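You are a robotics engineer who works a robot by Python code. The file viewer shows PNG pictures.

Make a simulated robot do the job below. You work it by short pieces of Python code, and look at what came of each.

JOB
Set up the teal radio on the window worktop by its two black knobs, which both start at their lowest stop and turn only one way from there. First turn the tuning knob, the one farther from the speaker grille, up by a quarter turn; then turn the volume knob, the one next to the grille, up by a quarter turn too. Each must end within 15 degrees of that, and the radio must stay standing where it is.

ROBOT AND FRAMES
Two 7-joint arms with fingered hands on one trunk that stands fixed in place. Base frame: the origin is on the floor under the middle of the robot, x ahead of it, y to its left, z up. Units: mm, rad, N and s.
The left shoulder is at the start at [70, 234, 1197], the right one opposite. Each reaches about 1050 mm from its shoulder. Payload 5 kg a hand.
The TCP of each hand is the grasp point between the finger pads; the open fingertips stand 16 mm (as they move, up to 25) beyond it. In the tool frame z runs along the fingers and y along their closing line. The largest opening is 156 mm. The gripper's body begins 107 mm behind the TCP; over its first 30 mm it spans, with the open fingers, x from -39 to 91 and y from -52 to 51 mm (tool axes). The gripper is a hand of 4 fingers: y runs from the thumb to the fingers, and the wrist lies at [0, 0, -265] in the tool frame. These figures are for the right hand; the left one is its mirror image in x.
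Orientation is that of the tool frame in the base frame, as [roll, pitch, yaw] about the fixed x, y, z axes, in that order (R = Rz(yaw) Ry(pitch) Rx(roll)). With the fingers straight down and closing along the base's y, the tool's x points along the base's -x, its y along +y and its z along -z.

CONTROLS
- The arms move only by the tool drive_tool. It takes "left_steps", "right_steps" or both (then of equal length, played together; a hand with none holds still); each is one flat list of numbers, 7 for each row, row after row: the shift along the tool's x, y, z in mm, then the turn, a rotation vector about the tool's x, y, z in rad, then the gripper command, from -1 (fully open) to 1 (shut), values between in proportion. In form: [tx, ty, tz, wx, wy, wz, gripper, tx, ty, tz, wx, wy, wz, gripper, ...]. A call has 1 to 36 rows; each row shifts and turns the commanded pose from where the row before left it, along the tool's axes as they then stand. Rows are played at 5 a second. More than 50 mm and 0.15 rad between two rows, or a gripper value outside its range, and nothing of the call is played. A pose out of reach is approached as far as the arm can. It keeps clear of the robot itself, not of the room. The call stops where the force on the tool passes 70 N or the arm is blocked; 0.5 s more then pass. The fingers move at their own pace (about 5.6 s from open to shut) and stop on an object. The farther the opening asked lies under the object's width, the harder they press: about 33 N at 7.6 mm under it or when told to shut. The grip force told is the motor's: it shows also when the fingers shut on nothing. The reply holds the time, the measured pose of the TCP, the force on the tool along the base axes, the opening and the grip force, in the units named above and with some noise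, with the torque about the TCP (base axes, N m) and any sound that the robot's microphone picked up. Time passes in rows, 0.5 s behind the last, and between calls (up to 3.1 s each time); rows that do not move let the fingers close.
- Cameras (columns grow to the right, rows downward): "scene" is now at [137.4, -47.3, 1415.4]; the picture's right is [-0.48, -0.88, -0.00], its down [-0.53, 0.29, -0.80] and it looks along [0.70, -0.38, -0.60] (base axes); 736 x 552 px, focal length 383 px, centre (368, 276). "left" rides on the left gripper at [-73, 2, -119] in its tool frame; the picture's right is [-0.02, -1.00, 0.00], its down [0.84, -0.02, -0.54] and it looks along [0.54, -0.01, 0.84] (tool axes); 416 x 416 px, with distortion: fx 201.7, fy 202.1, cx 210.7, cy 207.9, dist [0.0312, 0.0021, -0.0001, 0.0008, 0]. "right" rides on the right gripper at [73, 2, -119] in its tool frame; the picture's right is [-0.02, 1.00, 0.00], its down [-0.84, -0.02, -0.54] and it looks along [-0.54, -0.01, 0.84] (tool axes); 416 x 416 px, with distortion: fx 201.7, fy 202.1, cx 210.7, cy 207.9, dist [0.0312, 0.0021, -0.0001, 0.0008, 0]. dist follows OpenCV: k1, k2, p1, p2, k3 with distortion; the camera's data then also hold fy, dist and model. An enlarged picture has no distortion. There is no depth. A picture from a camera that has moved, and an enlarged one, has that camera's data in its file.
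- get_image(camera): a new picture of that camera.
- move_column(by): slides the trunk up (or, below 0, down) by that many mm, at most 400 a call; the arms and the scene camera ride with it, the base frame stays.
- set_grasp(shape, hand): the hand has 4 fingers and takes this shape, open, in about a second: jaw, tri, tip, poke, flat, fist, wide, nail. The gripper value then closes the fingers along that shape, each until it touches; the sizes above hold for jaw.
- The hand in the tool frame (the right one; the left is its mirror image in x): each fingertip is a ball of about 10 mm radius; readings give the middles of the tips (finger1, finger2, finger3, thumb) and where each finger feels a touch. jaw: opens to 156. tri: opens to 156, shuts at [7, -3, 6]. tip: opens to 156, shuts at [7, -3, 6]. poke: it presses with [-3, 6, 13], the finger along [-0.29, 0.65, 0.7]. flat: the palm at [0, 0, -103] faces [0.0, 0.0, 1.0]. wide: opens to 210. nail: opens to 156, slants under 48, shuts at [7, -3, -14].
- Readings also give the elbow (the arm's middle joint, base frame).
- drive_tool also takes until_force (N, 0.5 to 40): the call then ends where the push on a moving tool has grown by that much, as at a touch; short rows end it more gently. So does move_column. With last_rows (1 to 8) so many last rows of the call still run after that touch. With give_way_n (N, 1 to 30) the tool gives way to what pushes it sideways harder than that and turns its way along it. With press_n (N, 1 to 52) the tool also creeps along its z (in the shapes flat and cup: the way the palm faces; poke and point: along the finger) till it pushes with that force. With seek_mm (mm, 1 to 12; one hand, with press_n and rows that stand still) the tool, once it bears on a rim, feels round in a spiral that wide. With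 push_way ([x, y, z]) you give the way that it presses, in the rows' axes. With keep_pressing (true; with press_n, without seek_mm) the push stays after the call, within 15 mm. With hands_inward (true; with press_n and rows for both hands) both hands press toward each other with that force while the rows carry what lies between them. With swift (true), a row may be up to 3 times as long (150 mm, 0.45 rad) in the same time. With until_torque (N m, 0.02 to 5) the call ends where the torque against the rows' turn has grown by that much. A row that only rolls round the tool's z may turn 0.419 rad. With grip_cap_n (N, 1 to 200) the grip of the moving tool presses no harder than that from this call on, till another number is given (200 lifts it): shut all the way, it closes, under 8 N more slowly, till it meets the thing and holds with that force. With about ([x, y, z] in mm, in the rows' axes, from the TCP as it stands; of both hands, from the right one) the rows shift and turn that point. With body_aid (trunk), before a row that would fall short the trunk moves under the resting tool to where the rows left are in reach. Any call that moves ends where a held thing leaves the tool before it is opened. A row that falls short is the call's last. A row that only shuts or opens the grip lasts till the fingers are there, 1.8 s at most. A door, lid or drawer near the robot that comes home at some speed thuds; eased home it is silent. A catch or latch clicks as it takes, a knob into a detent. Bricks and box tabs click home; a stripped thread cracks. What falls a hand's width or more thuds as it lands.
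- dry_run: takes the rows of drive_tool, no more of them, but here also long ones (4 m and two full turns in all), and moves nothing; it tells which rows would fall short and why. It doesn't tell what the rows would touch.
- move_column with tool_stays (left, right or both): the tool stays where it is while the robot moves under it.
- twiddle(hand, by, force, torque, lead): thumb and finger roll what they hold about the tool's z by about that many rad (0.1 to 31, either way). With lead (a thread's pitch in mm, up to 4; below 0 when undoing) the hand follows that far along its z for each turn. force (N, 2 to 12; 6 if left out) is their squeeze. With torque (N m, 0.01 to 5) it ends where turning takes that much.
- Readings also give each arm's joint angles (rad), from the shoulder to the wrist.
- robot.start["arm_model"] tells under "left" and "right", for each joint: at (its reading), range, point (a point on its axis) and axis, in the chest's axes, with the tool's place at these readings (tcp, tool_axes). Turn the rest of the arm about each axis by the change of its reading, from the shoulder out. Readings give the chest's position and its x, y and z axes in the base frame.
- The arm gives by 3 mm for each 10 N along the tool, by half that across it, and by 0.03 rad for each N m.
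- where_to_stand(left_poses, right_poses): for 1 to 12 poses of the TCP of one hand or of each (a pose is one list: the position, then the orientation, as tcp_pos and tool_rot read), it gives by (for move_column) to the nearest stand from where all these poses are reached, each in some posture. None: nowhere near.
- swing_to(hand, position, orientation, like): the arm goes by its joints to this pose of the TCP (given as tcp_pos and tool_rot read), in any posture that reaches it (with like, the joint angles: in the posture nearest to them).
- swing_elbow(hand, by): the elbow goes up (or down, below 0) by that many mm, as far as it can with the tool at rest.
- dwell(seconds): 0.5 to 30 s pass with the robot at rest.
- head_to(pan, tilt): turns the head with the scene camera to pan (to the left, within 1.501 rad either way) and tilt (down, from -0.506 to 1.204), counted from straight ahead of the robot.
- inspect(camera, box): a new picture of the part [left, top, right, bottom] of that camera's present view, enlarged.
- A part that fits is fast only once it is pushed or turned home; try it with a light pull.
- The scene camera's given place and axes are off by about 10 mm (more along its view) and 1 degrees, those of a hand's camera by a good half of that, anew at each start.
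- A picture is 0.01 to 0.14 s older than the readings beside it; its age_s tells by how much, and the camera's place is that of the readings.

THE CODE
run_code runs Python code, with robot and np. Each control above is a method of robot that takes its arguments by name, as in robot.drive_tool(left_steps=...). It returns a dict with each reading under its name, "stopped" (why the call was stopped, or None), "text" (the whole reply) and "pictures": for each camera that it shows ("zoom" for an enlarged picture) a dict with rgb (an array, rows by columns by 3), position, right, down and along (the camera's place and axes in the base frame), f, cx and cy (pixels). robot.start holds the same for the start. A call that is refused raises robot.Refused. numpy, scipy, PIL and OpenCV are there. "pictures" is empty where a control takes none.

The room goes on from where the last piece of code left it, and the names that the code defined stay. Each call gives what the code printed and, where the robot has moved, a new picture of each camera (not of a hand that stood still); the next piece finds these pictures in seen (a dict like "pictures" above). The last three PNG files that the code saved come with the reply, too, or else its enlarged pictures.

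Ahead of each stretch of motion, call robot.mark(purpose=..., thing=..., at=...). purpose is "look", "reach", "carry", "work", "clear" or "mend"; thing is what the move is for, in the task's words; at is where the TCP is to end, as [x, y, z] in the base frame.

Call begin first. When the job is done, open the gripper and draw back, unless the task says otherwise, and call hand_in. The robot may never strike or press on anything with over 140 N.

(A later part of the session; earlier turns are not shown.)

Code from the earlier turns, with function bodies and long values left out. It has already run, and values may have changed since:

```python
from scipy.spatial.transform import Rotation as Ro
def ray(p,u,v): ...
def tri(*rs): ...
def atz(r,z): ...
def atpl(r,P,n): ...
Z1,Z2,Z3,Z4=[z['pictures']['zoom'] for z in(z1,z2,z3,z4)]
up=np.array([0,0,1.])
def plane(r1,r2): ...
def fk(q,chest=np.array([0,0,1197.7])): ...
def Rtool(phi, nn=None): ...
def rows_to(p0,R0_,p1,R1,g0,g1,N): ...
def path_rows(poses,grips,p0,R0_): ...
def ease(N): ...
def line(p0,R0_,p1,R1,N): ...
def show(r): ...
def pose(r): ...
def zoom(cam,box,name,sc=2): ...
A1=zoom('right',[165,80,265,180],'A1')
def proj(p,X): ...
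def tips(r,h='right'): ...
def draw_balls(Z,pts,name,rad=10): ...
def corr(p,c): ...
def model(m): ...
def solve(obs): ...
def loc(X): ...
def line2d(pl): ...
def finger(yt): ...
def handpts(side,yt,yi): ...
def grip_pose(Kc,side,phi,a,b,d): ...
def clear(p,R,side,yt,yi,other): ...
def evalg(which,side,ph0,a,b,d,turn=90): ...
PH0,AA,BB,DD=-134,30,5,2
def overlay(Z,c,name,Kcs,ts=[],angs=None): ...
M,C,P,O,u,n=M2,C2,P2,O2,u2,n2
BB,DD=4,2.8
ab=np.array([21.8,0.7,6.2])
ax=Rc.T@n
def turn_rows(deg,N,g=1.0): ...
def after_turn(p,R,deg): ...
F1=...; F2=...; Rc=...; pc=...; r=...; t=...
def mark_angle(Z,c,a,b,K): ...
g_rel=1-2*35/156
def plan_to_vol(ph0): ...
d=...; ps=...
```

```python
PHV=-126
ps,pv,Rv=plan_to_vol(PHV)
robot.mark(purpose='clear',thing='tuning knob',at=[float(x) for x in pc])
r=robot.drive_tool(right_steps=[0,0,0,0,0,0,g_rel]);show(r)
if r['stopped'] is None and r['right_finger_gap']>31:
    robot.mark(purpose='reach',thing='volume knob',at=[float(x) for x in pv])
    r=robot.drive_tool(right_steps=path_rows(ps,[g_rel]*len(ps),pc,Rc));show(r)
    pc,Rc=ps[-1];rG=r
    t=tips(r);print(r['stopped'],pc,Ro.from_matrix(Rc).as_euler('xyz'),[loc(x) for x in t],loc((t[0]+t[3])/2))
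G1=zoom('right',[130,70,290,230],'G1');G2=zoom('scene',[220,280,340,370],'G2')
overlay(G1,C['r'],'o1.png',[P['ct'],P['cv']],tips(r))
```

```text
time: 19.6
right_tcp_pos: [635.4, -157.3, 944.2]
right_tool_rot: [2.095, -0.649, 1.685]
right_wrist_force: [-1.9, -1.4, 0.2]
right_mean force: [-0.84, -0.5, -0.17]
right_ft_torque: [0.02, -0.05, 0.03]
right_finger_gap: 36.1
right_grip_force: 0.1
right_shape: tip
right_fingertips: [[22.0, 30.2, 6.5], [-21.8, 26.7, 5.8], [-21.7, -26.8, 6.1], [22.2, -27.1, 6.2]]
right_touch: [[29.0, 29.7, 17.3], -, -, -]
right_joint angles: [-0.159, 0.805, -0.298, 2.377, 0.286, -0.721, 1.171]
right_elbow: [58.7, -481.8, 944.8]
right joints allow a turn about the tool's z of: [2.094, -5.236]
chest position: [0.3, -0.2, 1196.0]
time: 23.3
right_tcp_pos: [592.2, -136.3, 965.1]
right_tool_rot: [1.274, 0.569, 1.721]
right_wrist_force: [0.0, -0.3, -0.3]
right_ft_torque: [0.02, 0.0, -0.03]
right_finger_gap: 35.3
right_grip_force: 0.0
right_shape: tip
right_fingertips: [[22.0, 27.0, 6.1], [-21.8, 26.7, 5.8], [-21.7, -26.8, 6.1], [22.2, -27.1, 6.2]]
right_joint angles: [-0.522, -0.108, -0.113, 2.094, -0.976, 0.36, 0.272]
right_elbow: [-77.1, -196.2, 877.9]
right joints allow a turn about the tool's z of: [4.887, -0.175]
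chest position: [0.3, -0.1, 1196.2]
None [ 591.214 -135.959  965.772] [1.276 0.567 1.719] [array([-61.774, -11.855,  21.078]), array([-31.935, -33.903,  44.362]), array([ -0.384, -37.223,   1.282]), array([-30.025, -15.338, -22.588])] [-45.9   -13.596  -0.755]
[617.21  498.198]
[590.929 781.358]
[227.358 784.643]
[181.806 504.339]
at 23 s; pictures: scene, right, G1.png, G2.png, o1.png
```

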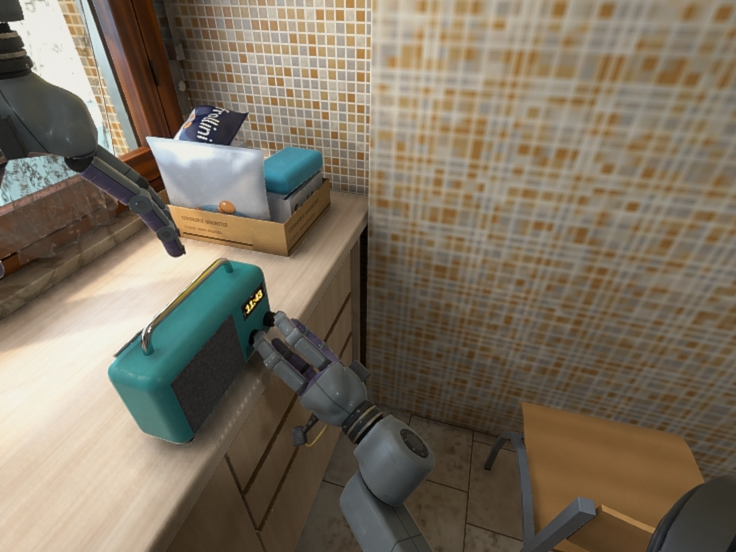

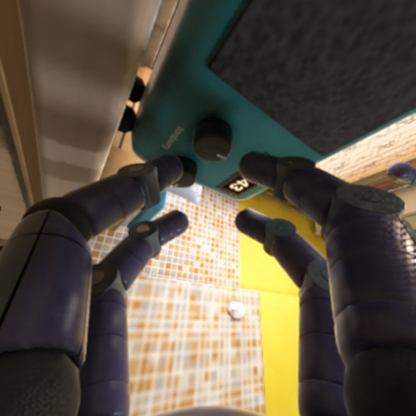

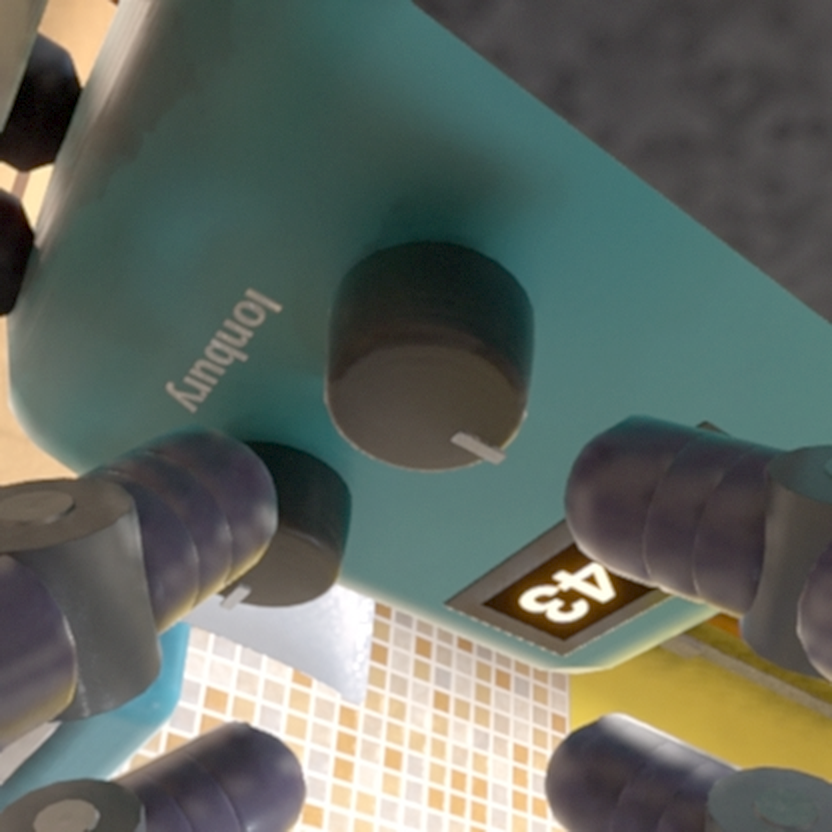

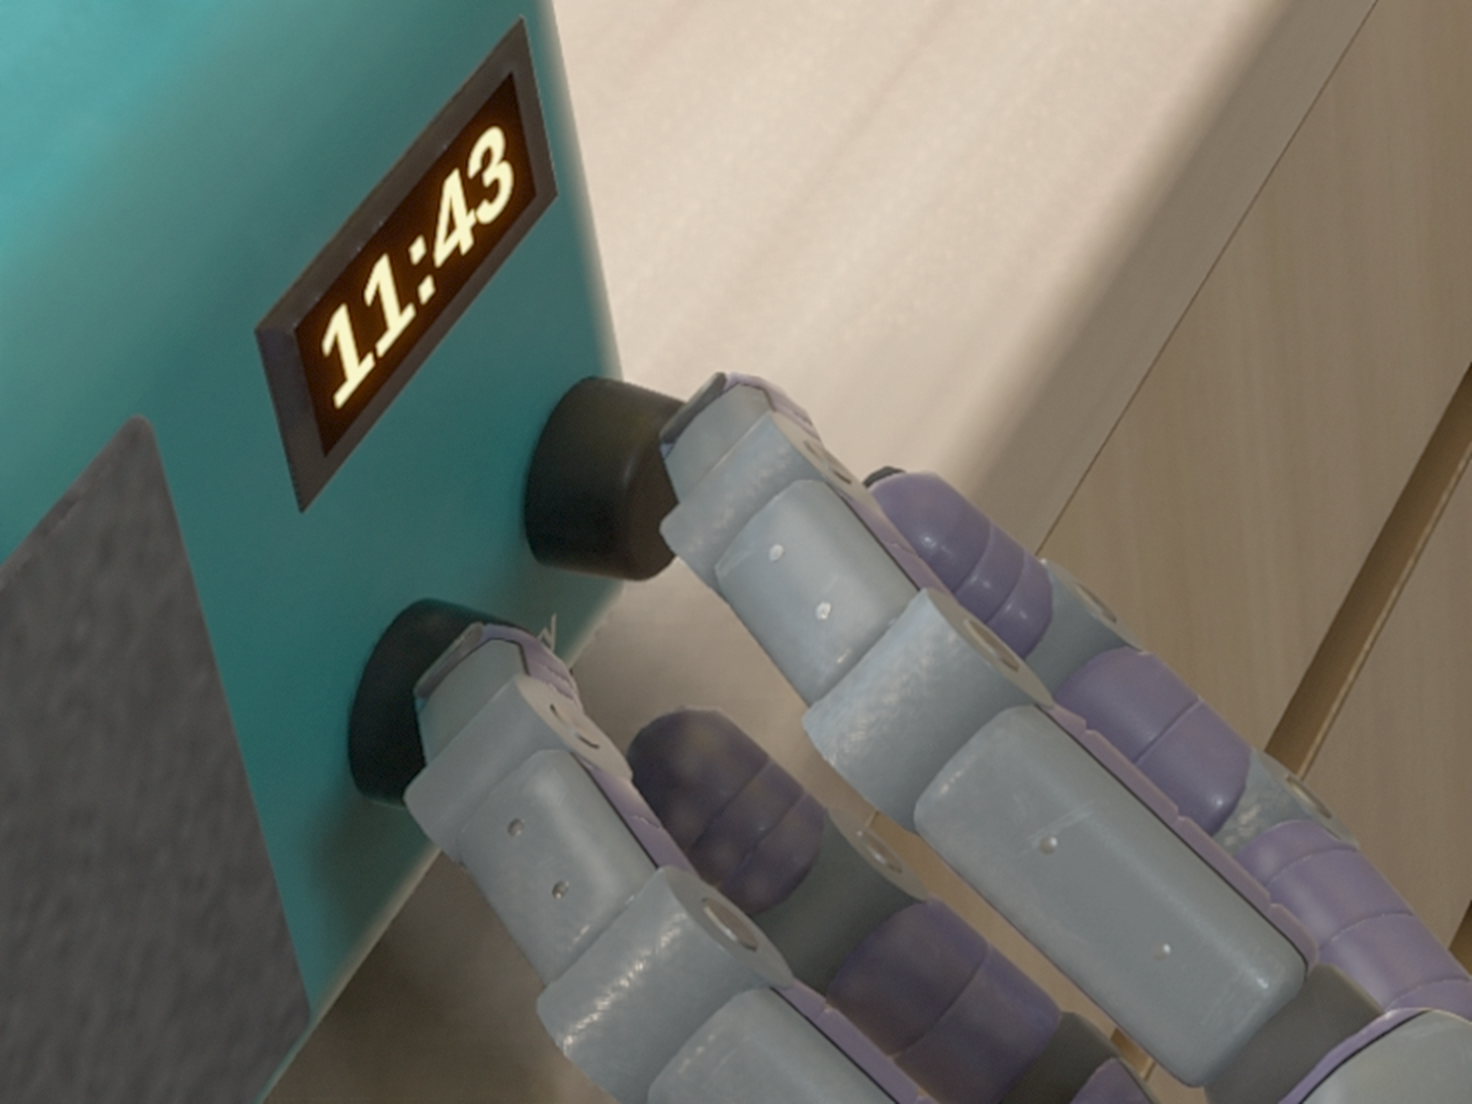

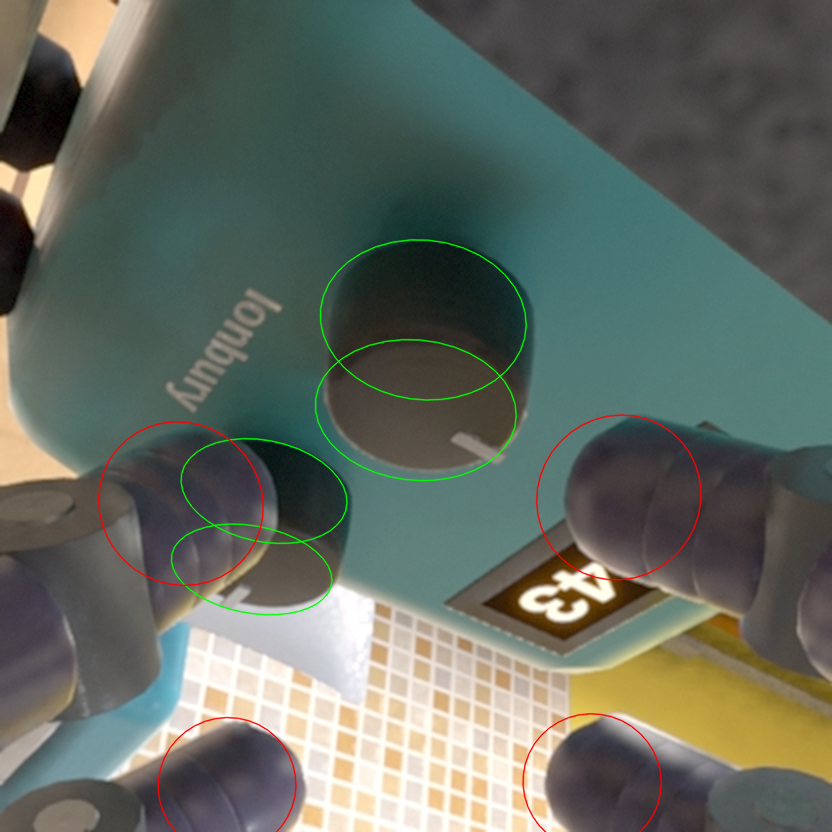

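```python
pv2=pv-0.8*n
robot.mark(purpose='reach',thing='volume knob',at=[float(x) for x in pv2])
r=robot.drive_tool(right_steps=path_rows(line(pc,Rc,pv2,Rv,5),[g_rel]*5,pc,Rc),until_force=3.5);show(r)
pc,Rc=pv2,Rv
t=tips(r);mid=loc((t[0]+t[3])/2)+[M['sp'],0,0];print('mid',mid)
if r['stopped'] is None and np.hypot(mid[0],mid[2])<3:
    r=robot.drive_tool(right_steps=[0,0,0,0,0,0,1.0],grip_cap_n=10);show(r)
    print([loc(t) for t in tips(r)])
H1=zoom('right',[130,70,290,230],'H1');H2=zoom('scene',[220,280,340,370],'H2')
```

```text
time: 24.6
right_tcp_pos: [603.1, -124.8, 966.0]
right_tool_rot: [1.274, 0.565, 1.721]
right_wrist_force: [-0.2, 0.9, -0.3]
right_ft_torque: [-0.01, 0.02, 0.0]
right_finger_gap: 35.3
right_grip_force: 0.0
right_shape: tip
right_fingertips: [[22.0, 27.0, 6.1], [-21.8, 26.7, 5.8], [-21.7, -26.8, 6.1], [22.2, -27.1, 6.2]]
right_joint angles: [-0.487, -0.119, -0.133, 2.066, -0.984, 0.339, 0.267]
right_elbow: [-64.5, -188.6, 878.4]
right joints allow a turn about the tool's z of: [4.887, 0.0]
chest position: [0.3, 0.2, 1196.1]
mid [0.419 2.265 0.223]
time: 26.6
right_tcp_pos: [603.2, -124.8, 966.0]
right_tool_rot: [1.274, 0.565, 1.721]
right_wrist_force: [0.9, 0.6, 0.0]
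right_mean force: [0.23, 0.01, 0.14]
right_ft_torque: [0.02, -0.03, -0.02]
right_finger_gap: 12.1
right_grip_force: 9.9
right_shape: tip
right_fingertips: [[22.1, 20.5, 5.4], [-22.1, 7.5, 5.3], [-22.0, -6.8, 5.8], [21.7, -18.5, 6.5]]
right_touch: [[23.7, 13.8, 6.5], -, -, [21.8, -13.1, 6.2]]
right_joint angles: [-0.487, -0.119, -0.133, 2.066, -0.984, 0.339, 0.267]
right_elbow: [-61.3, -188.7, 874.3]
right joints allow a turn about the tool's z of: [4.887, 0.0]
chest position: [0.4, 0.1, 1196.1]
[array([-58.723,   3.043,  16.635]), array([-21.007, -19.924,  29.776]), array([-12.477, -20.385,  18.297]), array([-35.117,   1.224, -14.378])]
at 27 s; pictures: scene, right, H1.png, H2.png
```

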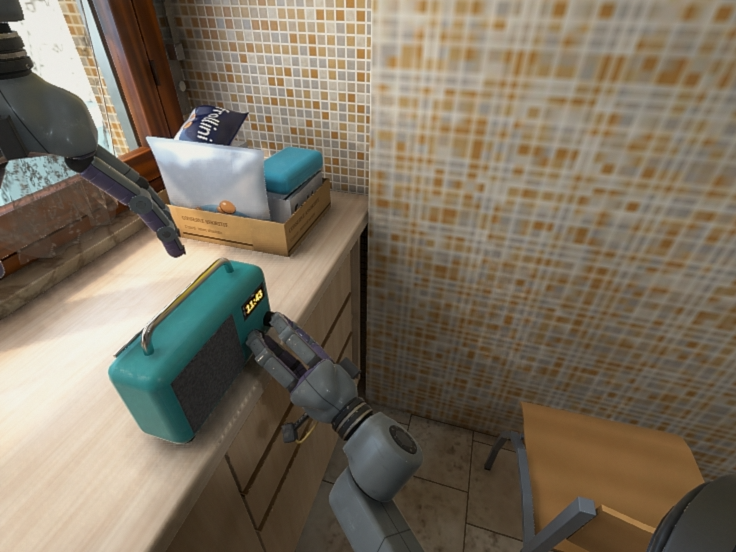

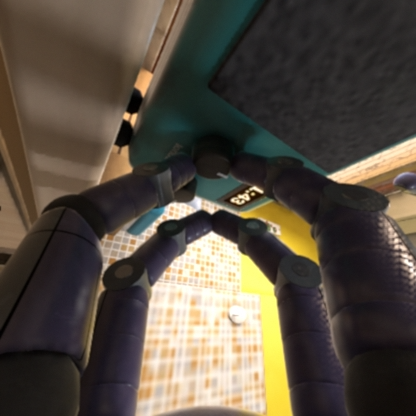

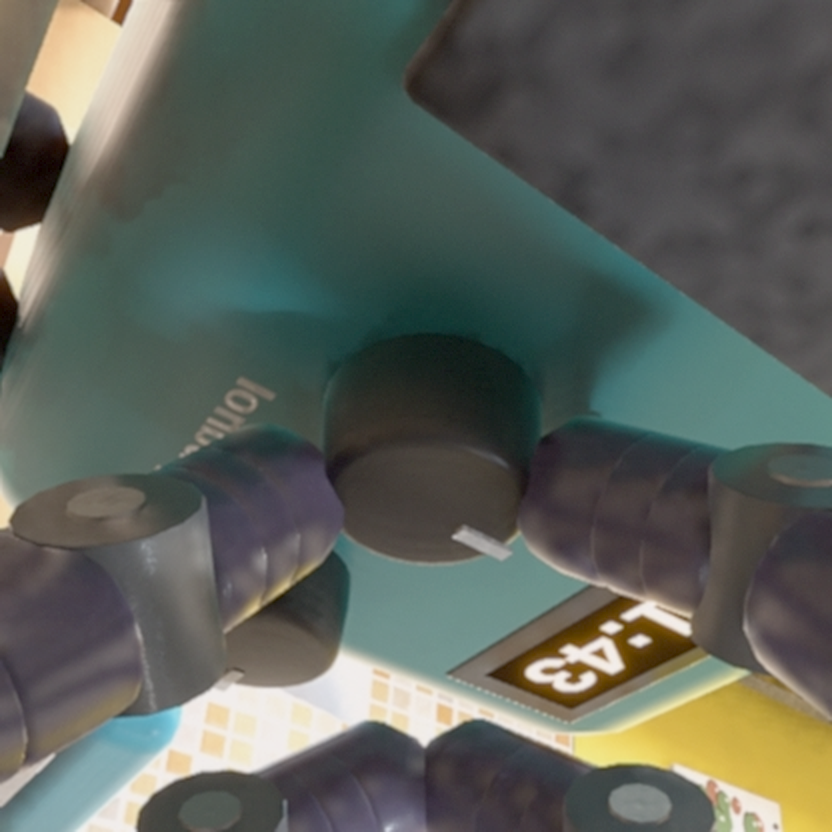

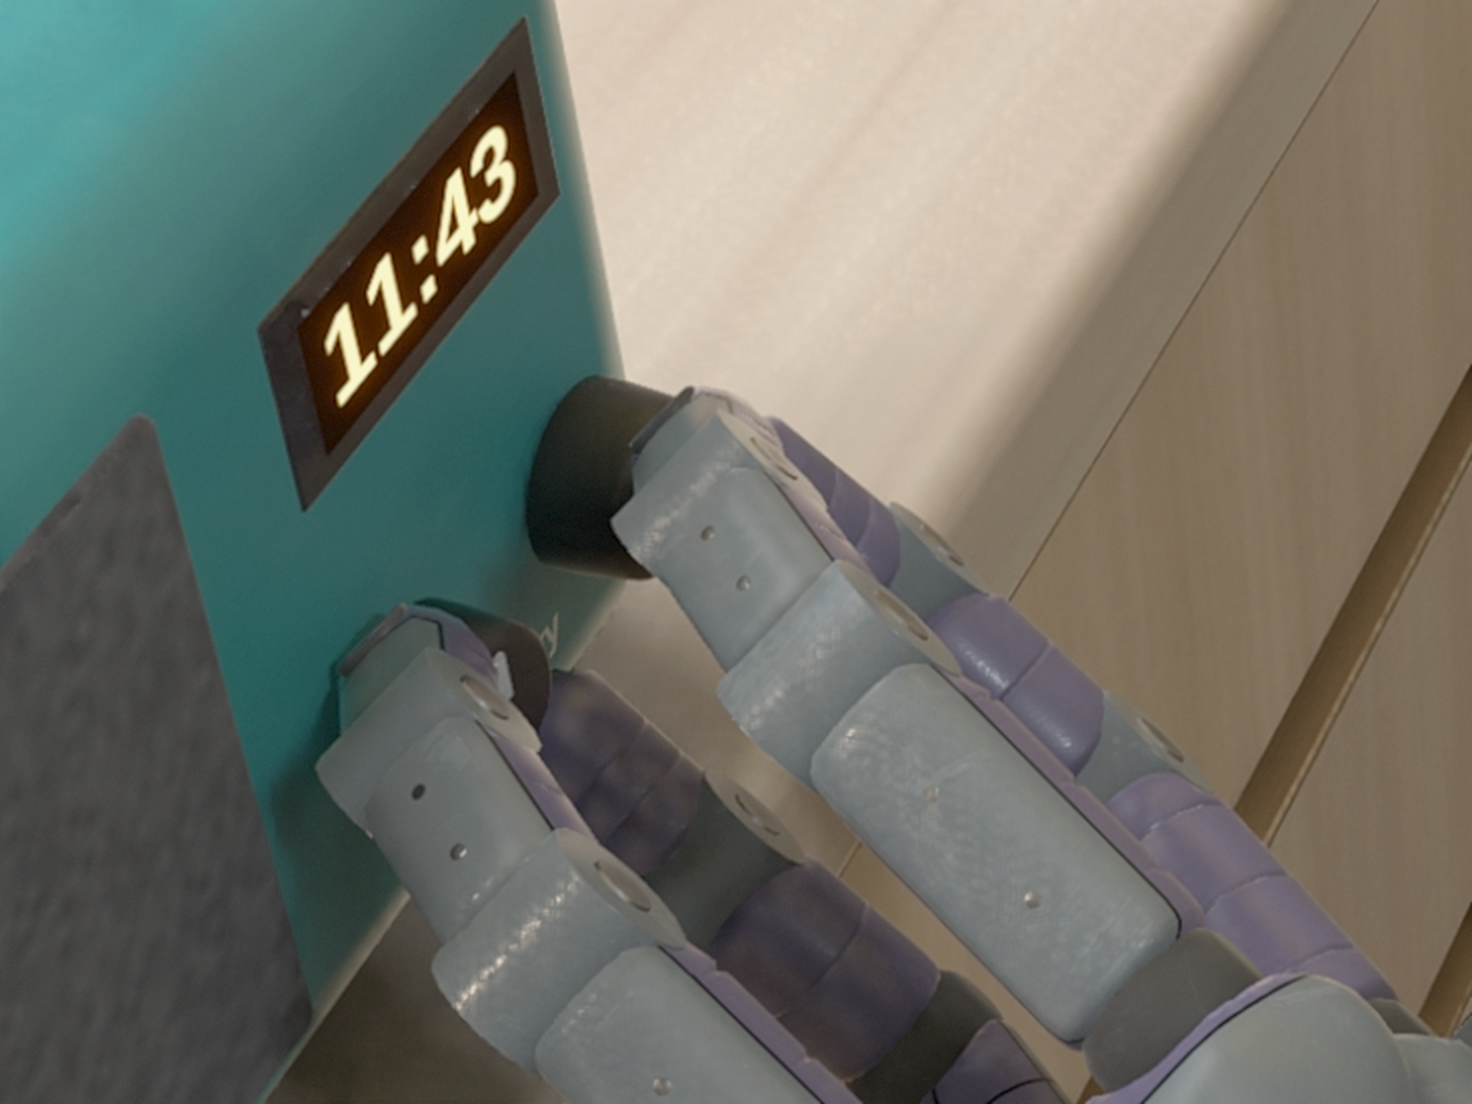

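```python
ab=np.array([22.1,0.8,6.2]);ax=Rc.T@n
ps=[after_turn(pc,Rc,91*s) for s in ease(22)]
d=robot.dry_run(right_steps=path_rows(ps,[1.0]*22,pc,Rc));print(d['text'])
if 'every row is in reach' in d['text']:
    robot.mark(purpose='work',thing='volume knob',at=[float(x) for x in ps[-1][0]])
    r=robot.drive_tool(right_steps=turn_rows(91,22),about=[float(x) for x in ab],until_torque=0.25);show(r)
    pc,Rc=ps[-1]
    t=tips(r);print(r['stopped'],pc,Ro.from_matrix(Rc).as_euler('xyz'),[loc(x) for x in t],loc((t[0]+t[3])/2))
    I1=zoom('right',[130,70,290,230],'I1');I2=zoom('scene',[220,280,340,370],'I2')
```

```text
every row is in reach
right fingertips at the last pose, as now bent (base frame): [[619.0, -115.0, 968.0], [611.0, -139.0, 930.0], [602.0, -132.0, 922.0], [594.0, -94.0, 945.0]]
time: 31.2
right_tcp_pos: [601.5, -122.3, 943.3]
right_tool_rot: [2.225, -0.76, 1.598]
right_wrist_force: [-1.4, 0.7, 0.4]
right_ft_torque: [-0.01, 0.0, 0.04]
right_finger_gap: 12.7
right_grip_force: 9.7
right_shape: tip
right_fingertips: [[21.6, 21.3, 5.9], [-22.1, 7.5, 5.3], [-22.0, -6.8, 5.8], [21.7, -18.5, 6.5]]
right_touch: [[22.2, 13.9, 7.5], -, -, [22.1, -11.9, 5.1]]
right_joint angles: [-0.215, 0.588, -0.274, 2.461, 0.346, -0.894, 1.068]
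right_elbow: [37.7, -420.3, 902.5]
right joints allow a turn about the tool's z of: [1.571, -5.236]
chest position: [0.3, -0.1, 1195.8]
heard: click
None [ 600.402 -122.217  943.124] [ 2.231 -0.761  1.592] [array([-29.625,   3.866,  12.407]), array([-17.926, -19.295, -25.372]), array([-29.516, -19.804, -33.749]), array([-61.976,   1.674, -10.681])] [-45.801   2.77    0.863]
at 31 s; pictures: scene, right, I1.png, I2.png
```

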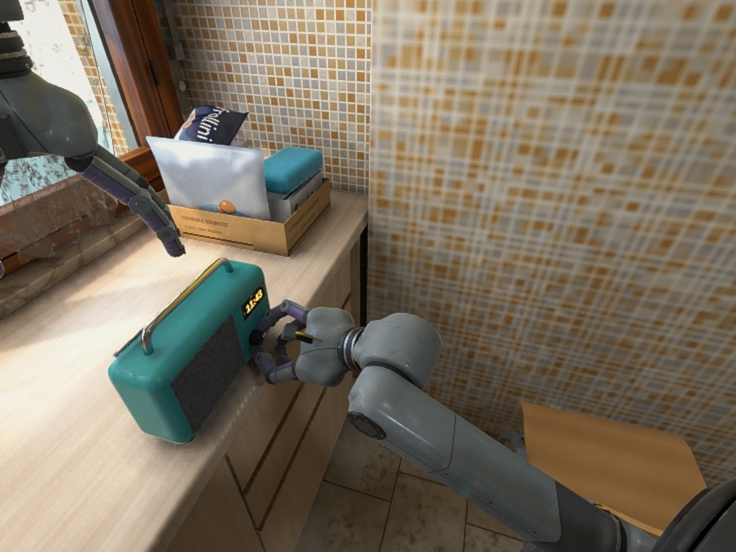

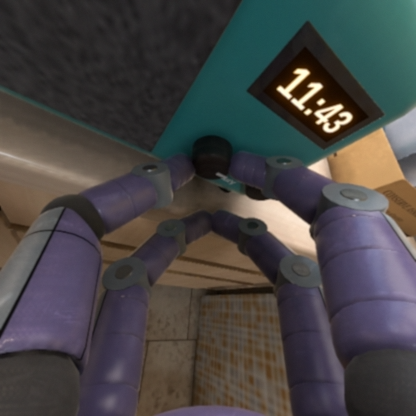

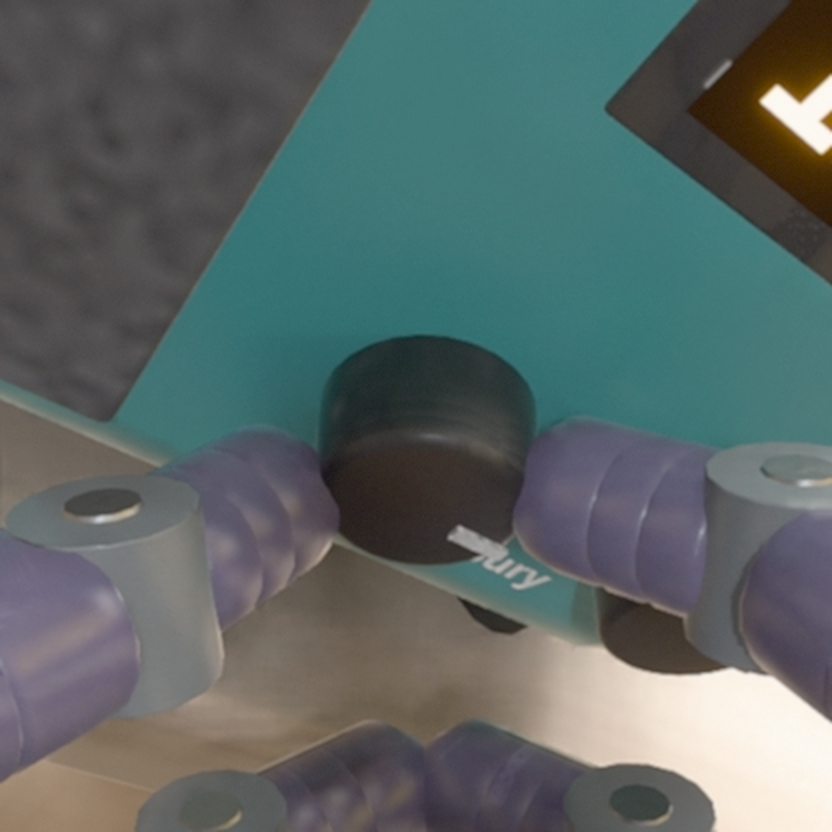

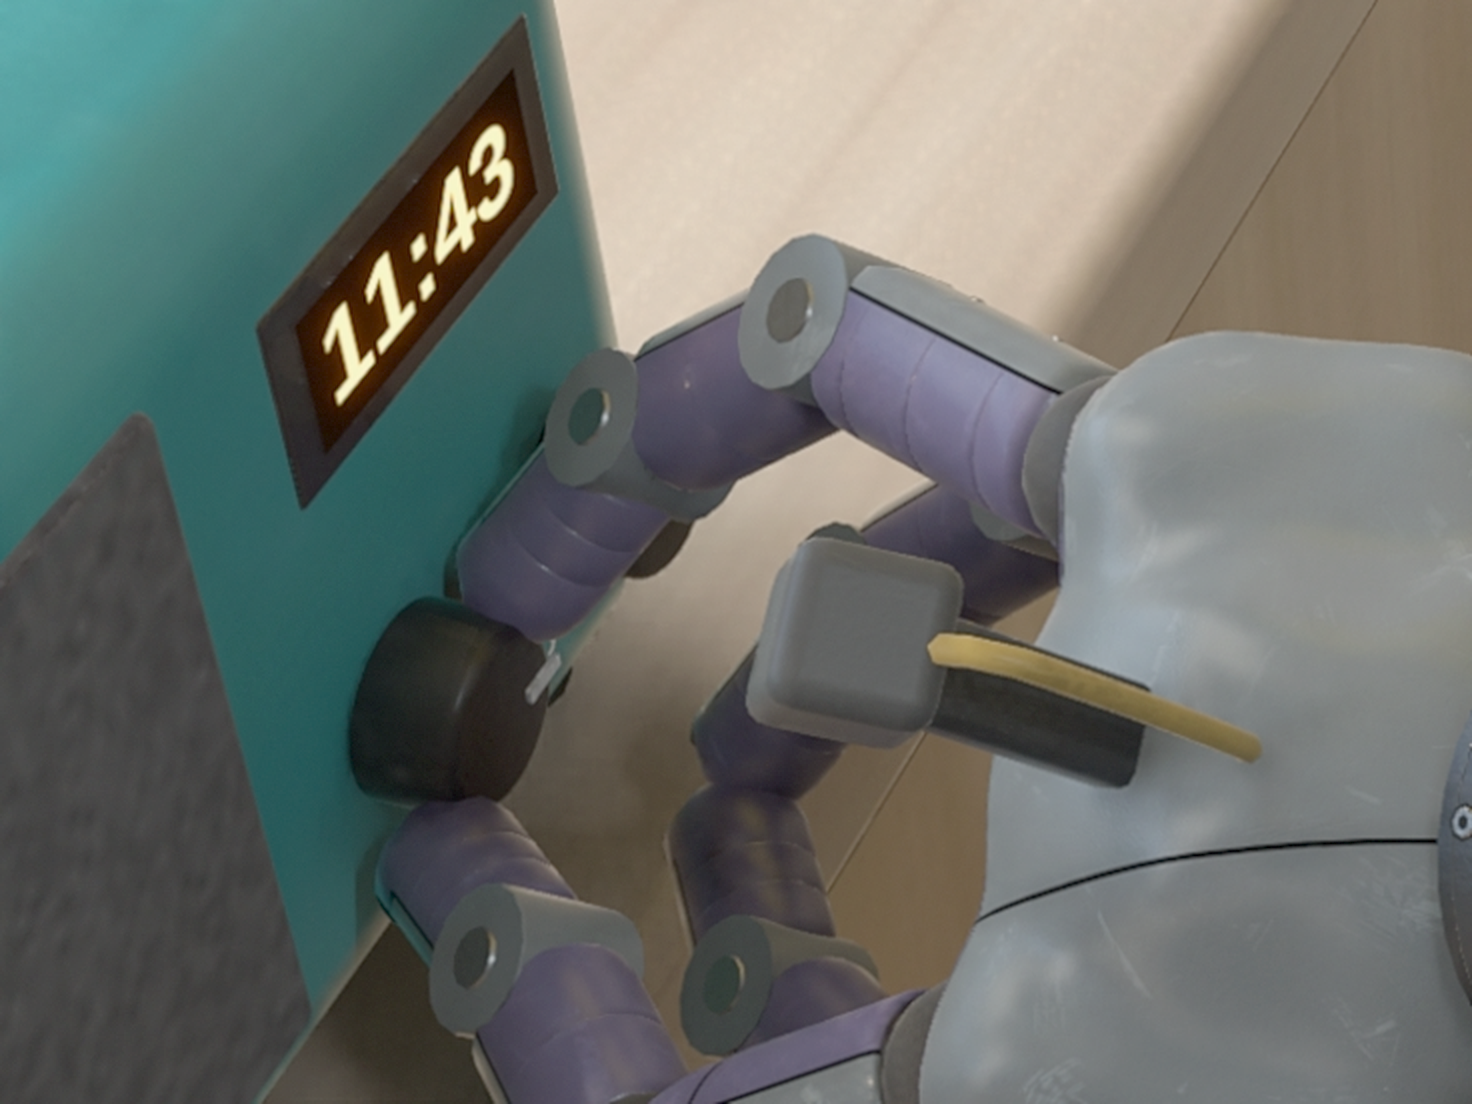

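```python
g_r=1-2*33/156
N=14;ps=[];gs=[]
off=pc-grip_pose(P['cv'],1,PHV+91,AA,BB,DD)[0]
for i in range(1,N+1):
    t=i/N;b=t*t*(3-2*t)
    s=np.clip((t-0.2)/0.8,0,1);s=s*s*(3-2*s)
    a_=np.clip((t-0.1)/0.8,0,1);a_=a_*a_*(3-2*a_)
    p,R=grip_pose(P['cv'],1,PHV+91,AA-22*a_,BB,DD)
    ps.append((p+off-120*b*n+s*(60*u+50*up),R));gs.append(g_r if t<0.35 else max(g_r-0.08*(i-4),-0.1))
rows=path_rows(ps,gs,pc,Rc)
d=robot.dry_run(right_steps=rows);print(d['text'])
print(np.array([np.r_[clear(p,R,1,(1-g)*39+10,(1-g)*39+10,-46.8),clear(p,R,1,(1-g)*39+10,(1-g)*39+10,0)[1]] for (p,R),g in zip([(pc,Rc)]+ps,[g_r]+gs)]).round(1))
if 'every row is in reach' in d['text']:
    robot.mark(purpose='clear',thing='volume knob',at=[float(x) for x in ps[-1][0]])
    r=robot.drive_tool(right_steps=[0,0,0,0,0,0,g_r]+rows);show(r)
    pc,Rc=ps[-1]
    J2=zoom('scene',[220,270,310,360],'J2')
    cr=robot.get_image(camera='right')['pictures']['right'];c_=proj(cr,(P['ct']+P['cv'])/2);print(c_)
    J1=zoom('right',[int(max(0,c_[0]-55)),int(max(0,c_[1]-55)),int(c_[0]+55),int(c_[1]+55)],'J1')
```

```text
every row is in reach
right fingertips at the last pose, as now bent (base frame): [[575.0, -242.0, 1017.0], [581.0, -257.0, 974.0], [572.0, -250.0, 966.0], [551.0, -221.0, 995.0]]
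[[  4.6   1.6   1.7   6.4]
 [  6.    1.6   3.4   6.4]
 [ 10.    2.    8.3   6.7]
 [ 16.2   5.6  15.8   9.4]
 [ 24.5  14.4  25.4  15.4]
 [ 34.2  26.1  36.4  24.1]
 [ 45.   37.7  48.4  35.9]
 [ 56.4  50.5  61.   49.9]
 [ 67.9  63.5  73.6  65.2]
 [ 79.2  76.   85.6  81.1]
 [ 89.6  87.4  96.6  91.7]
 [ 98.8  97.2 106.  100.4]
 [106.3 105.1 113.3 107.6]
 [111.6 110.3 118.1 112.2]
 [113.6 112.2 119.8 113.8]]
time: 35.6
right_tcp_pos: [565.0, -246.7, 989.4]
right_tool_rot: [1.83, -0.935, 2.12]
right_wrist_force: [0.0, 0.0, 0.2]
right_ft_torque: [-0.02, -0.04, -0.01]
right_finger_gap: 85.6
right_grip_force: 0.0
right_shape: tip
right_fingertips: [[22.1, 51.8, 5.5], [-21.5, 51.7, 5.6], [-21.8, -51.6, 6.2], [21.5, -53.1, 6.7]]
right_joint angles: [-0.782, 0.939, 0.588, 2.416, 1.969, -0.459, 0.045]
right_elbow: [-48.8, -529.6, 1039.5]
right joints allow a turn about the tool's z of: [3.316, -3.142]
chest position: [0.6, -0.9, 1196.4]
[168.091 133.235]
at 36 s; pictures: scene, right, J2.png, J1.png
```

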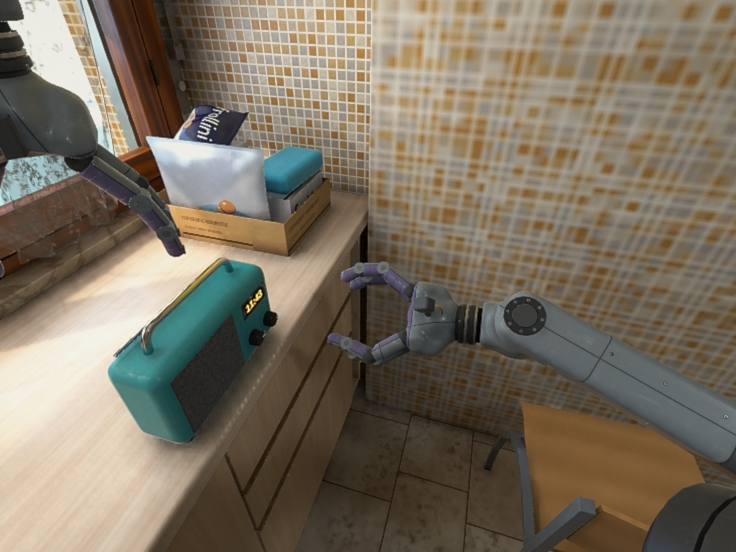

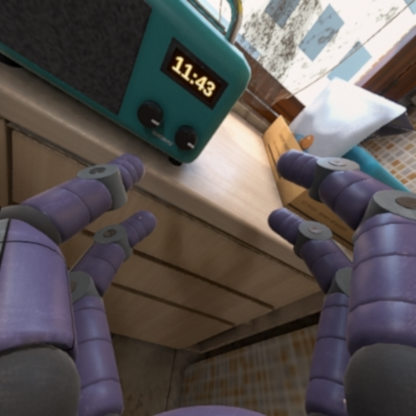

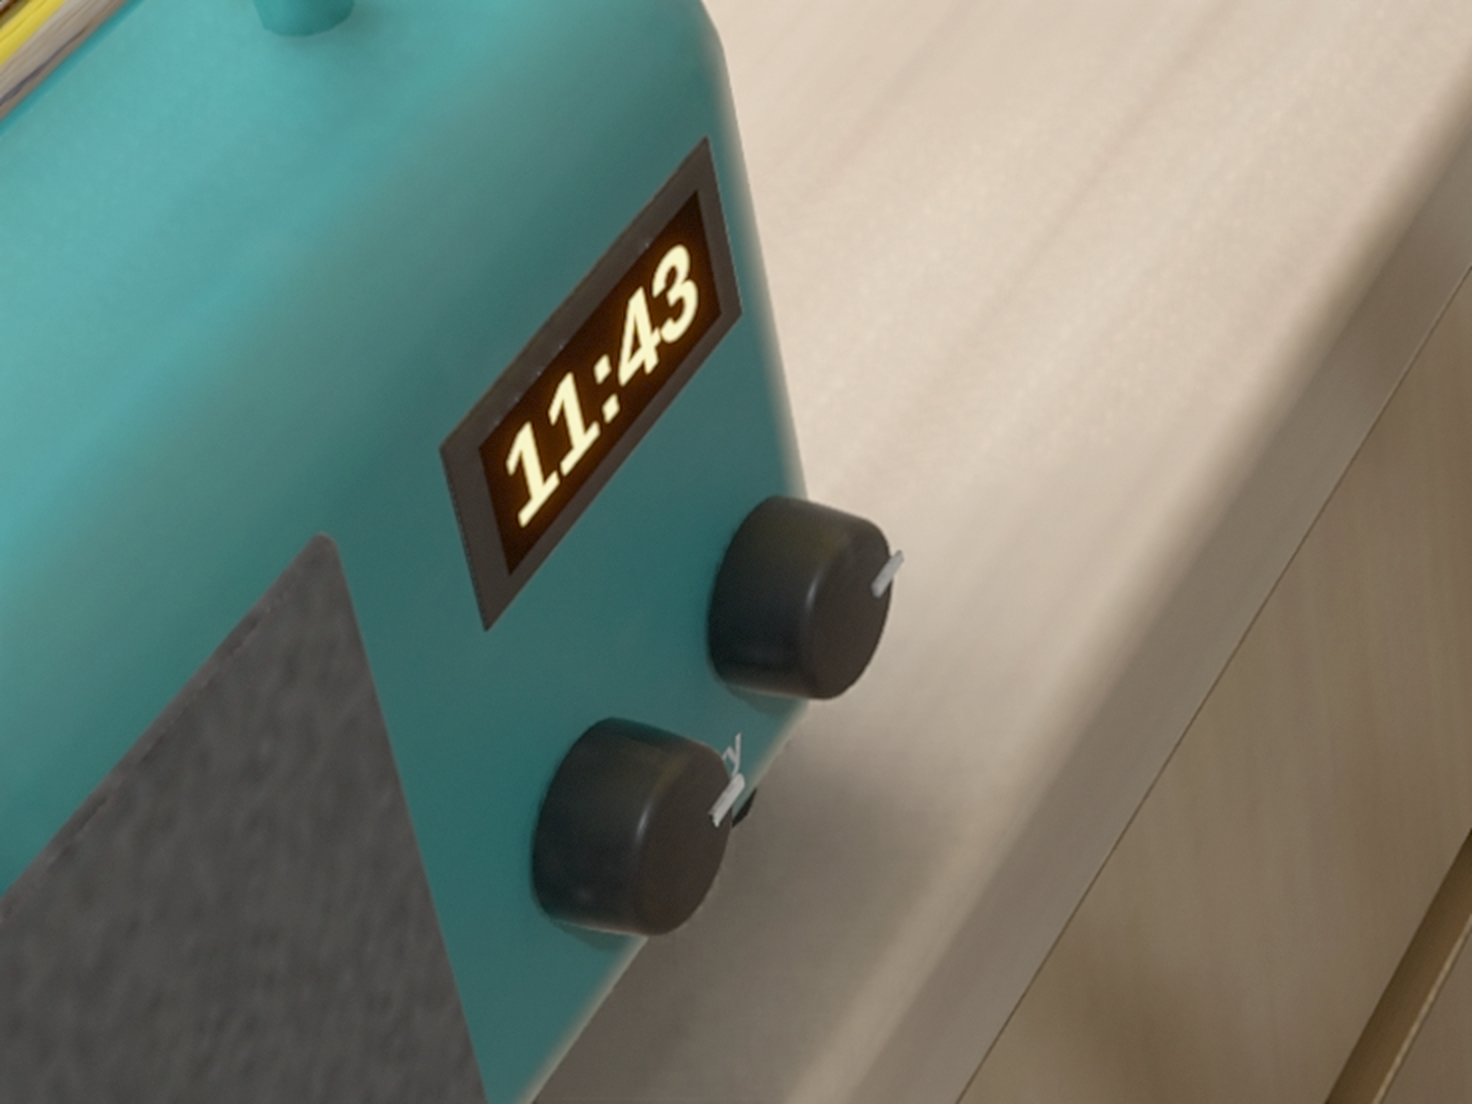

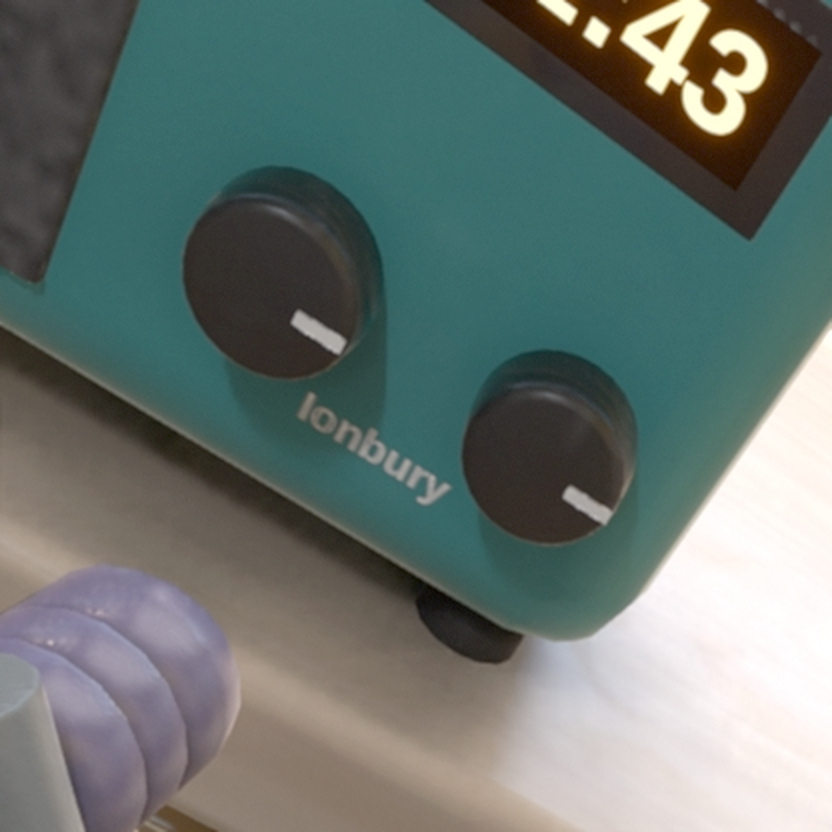

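```python
print('tuning',mark_angle(J1,C['r'],(567,493),(609,517),P['ct']))
print('volume',mark_angle(J1,C['r'],(295,317),(343,347),P['cv']))
j=corr(J2,C['s']);z=corr(Z1,C['s'])
print('radio shift',atpl(ray(j,486,632),O+16*n,n)-atpl(ray(z,244,316),O+16*n,n))
```

```text
tuning dir 86.3  pos 99.7  r 7.4
volume dir 88.7  pos 102.4  r 7.3
radio shift [-0.099  0.1   -0.054]
at 36 s; pictures: none, as the robot has not moved
```

Request:
hand_in()

```text
Handed in.
```

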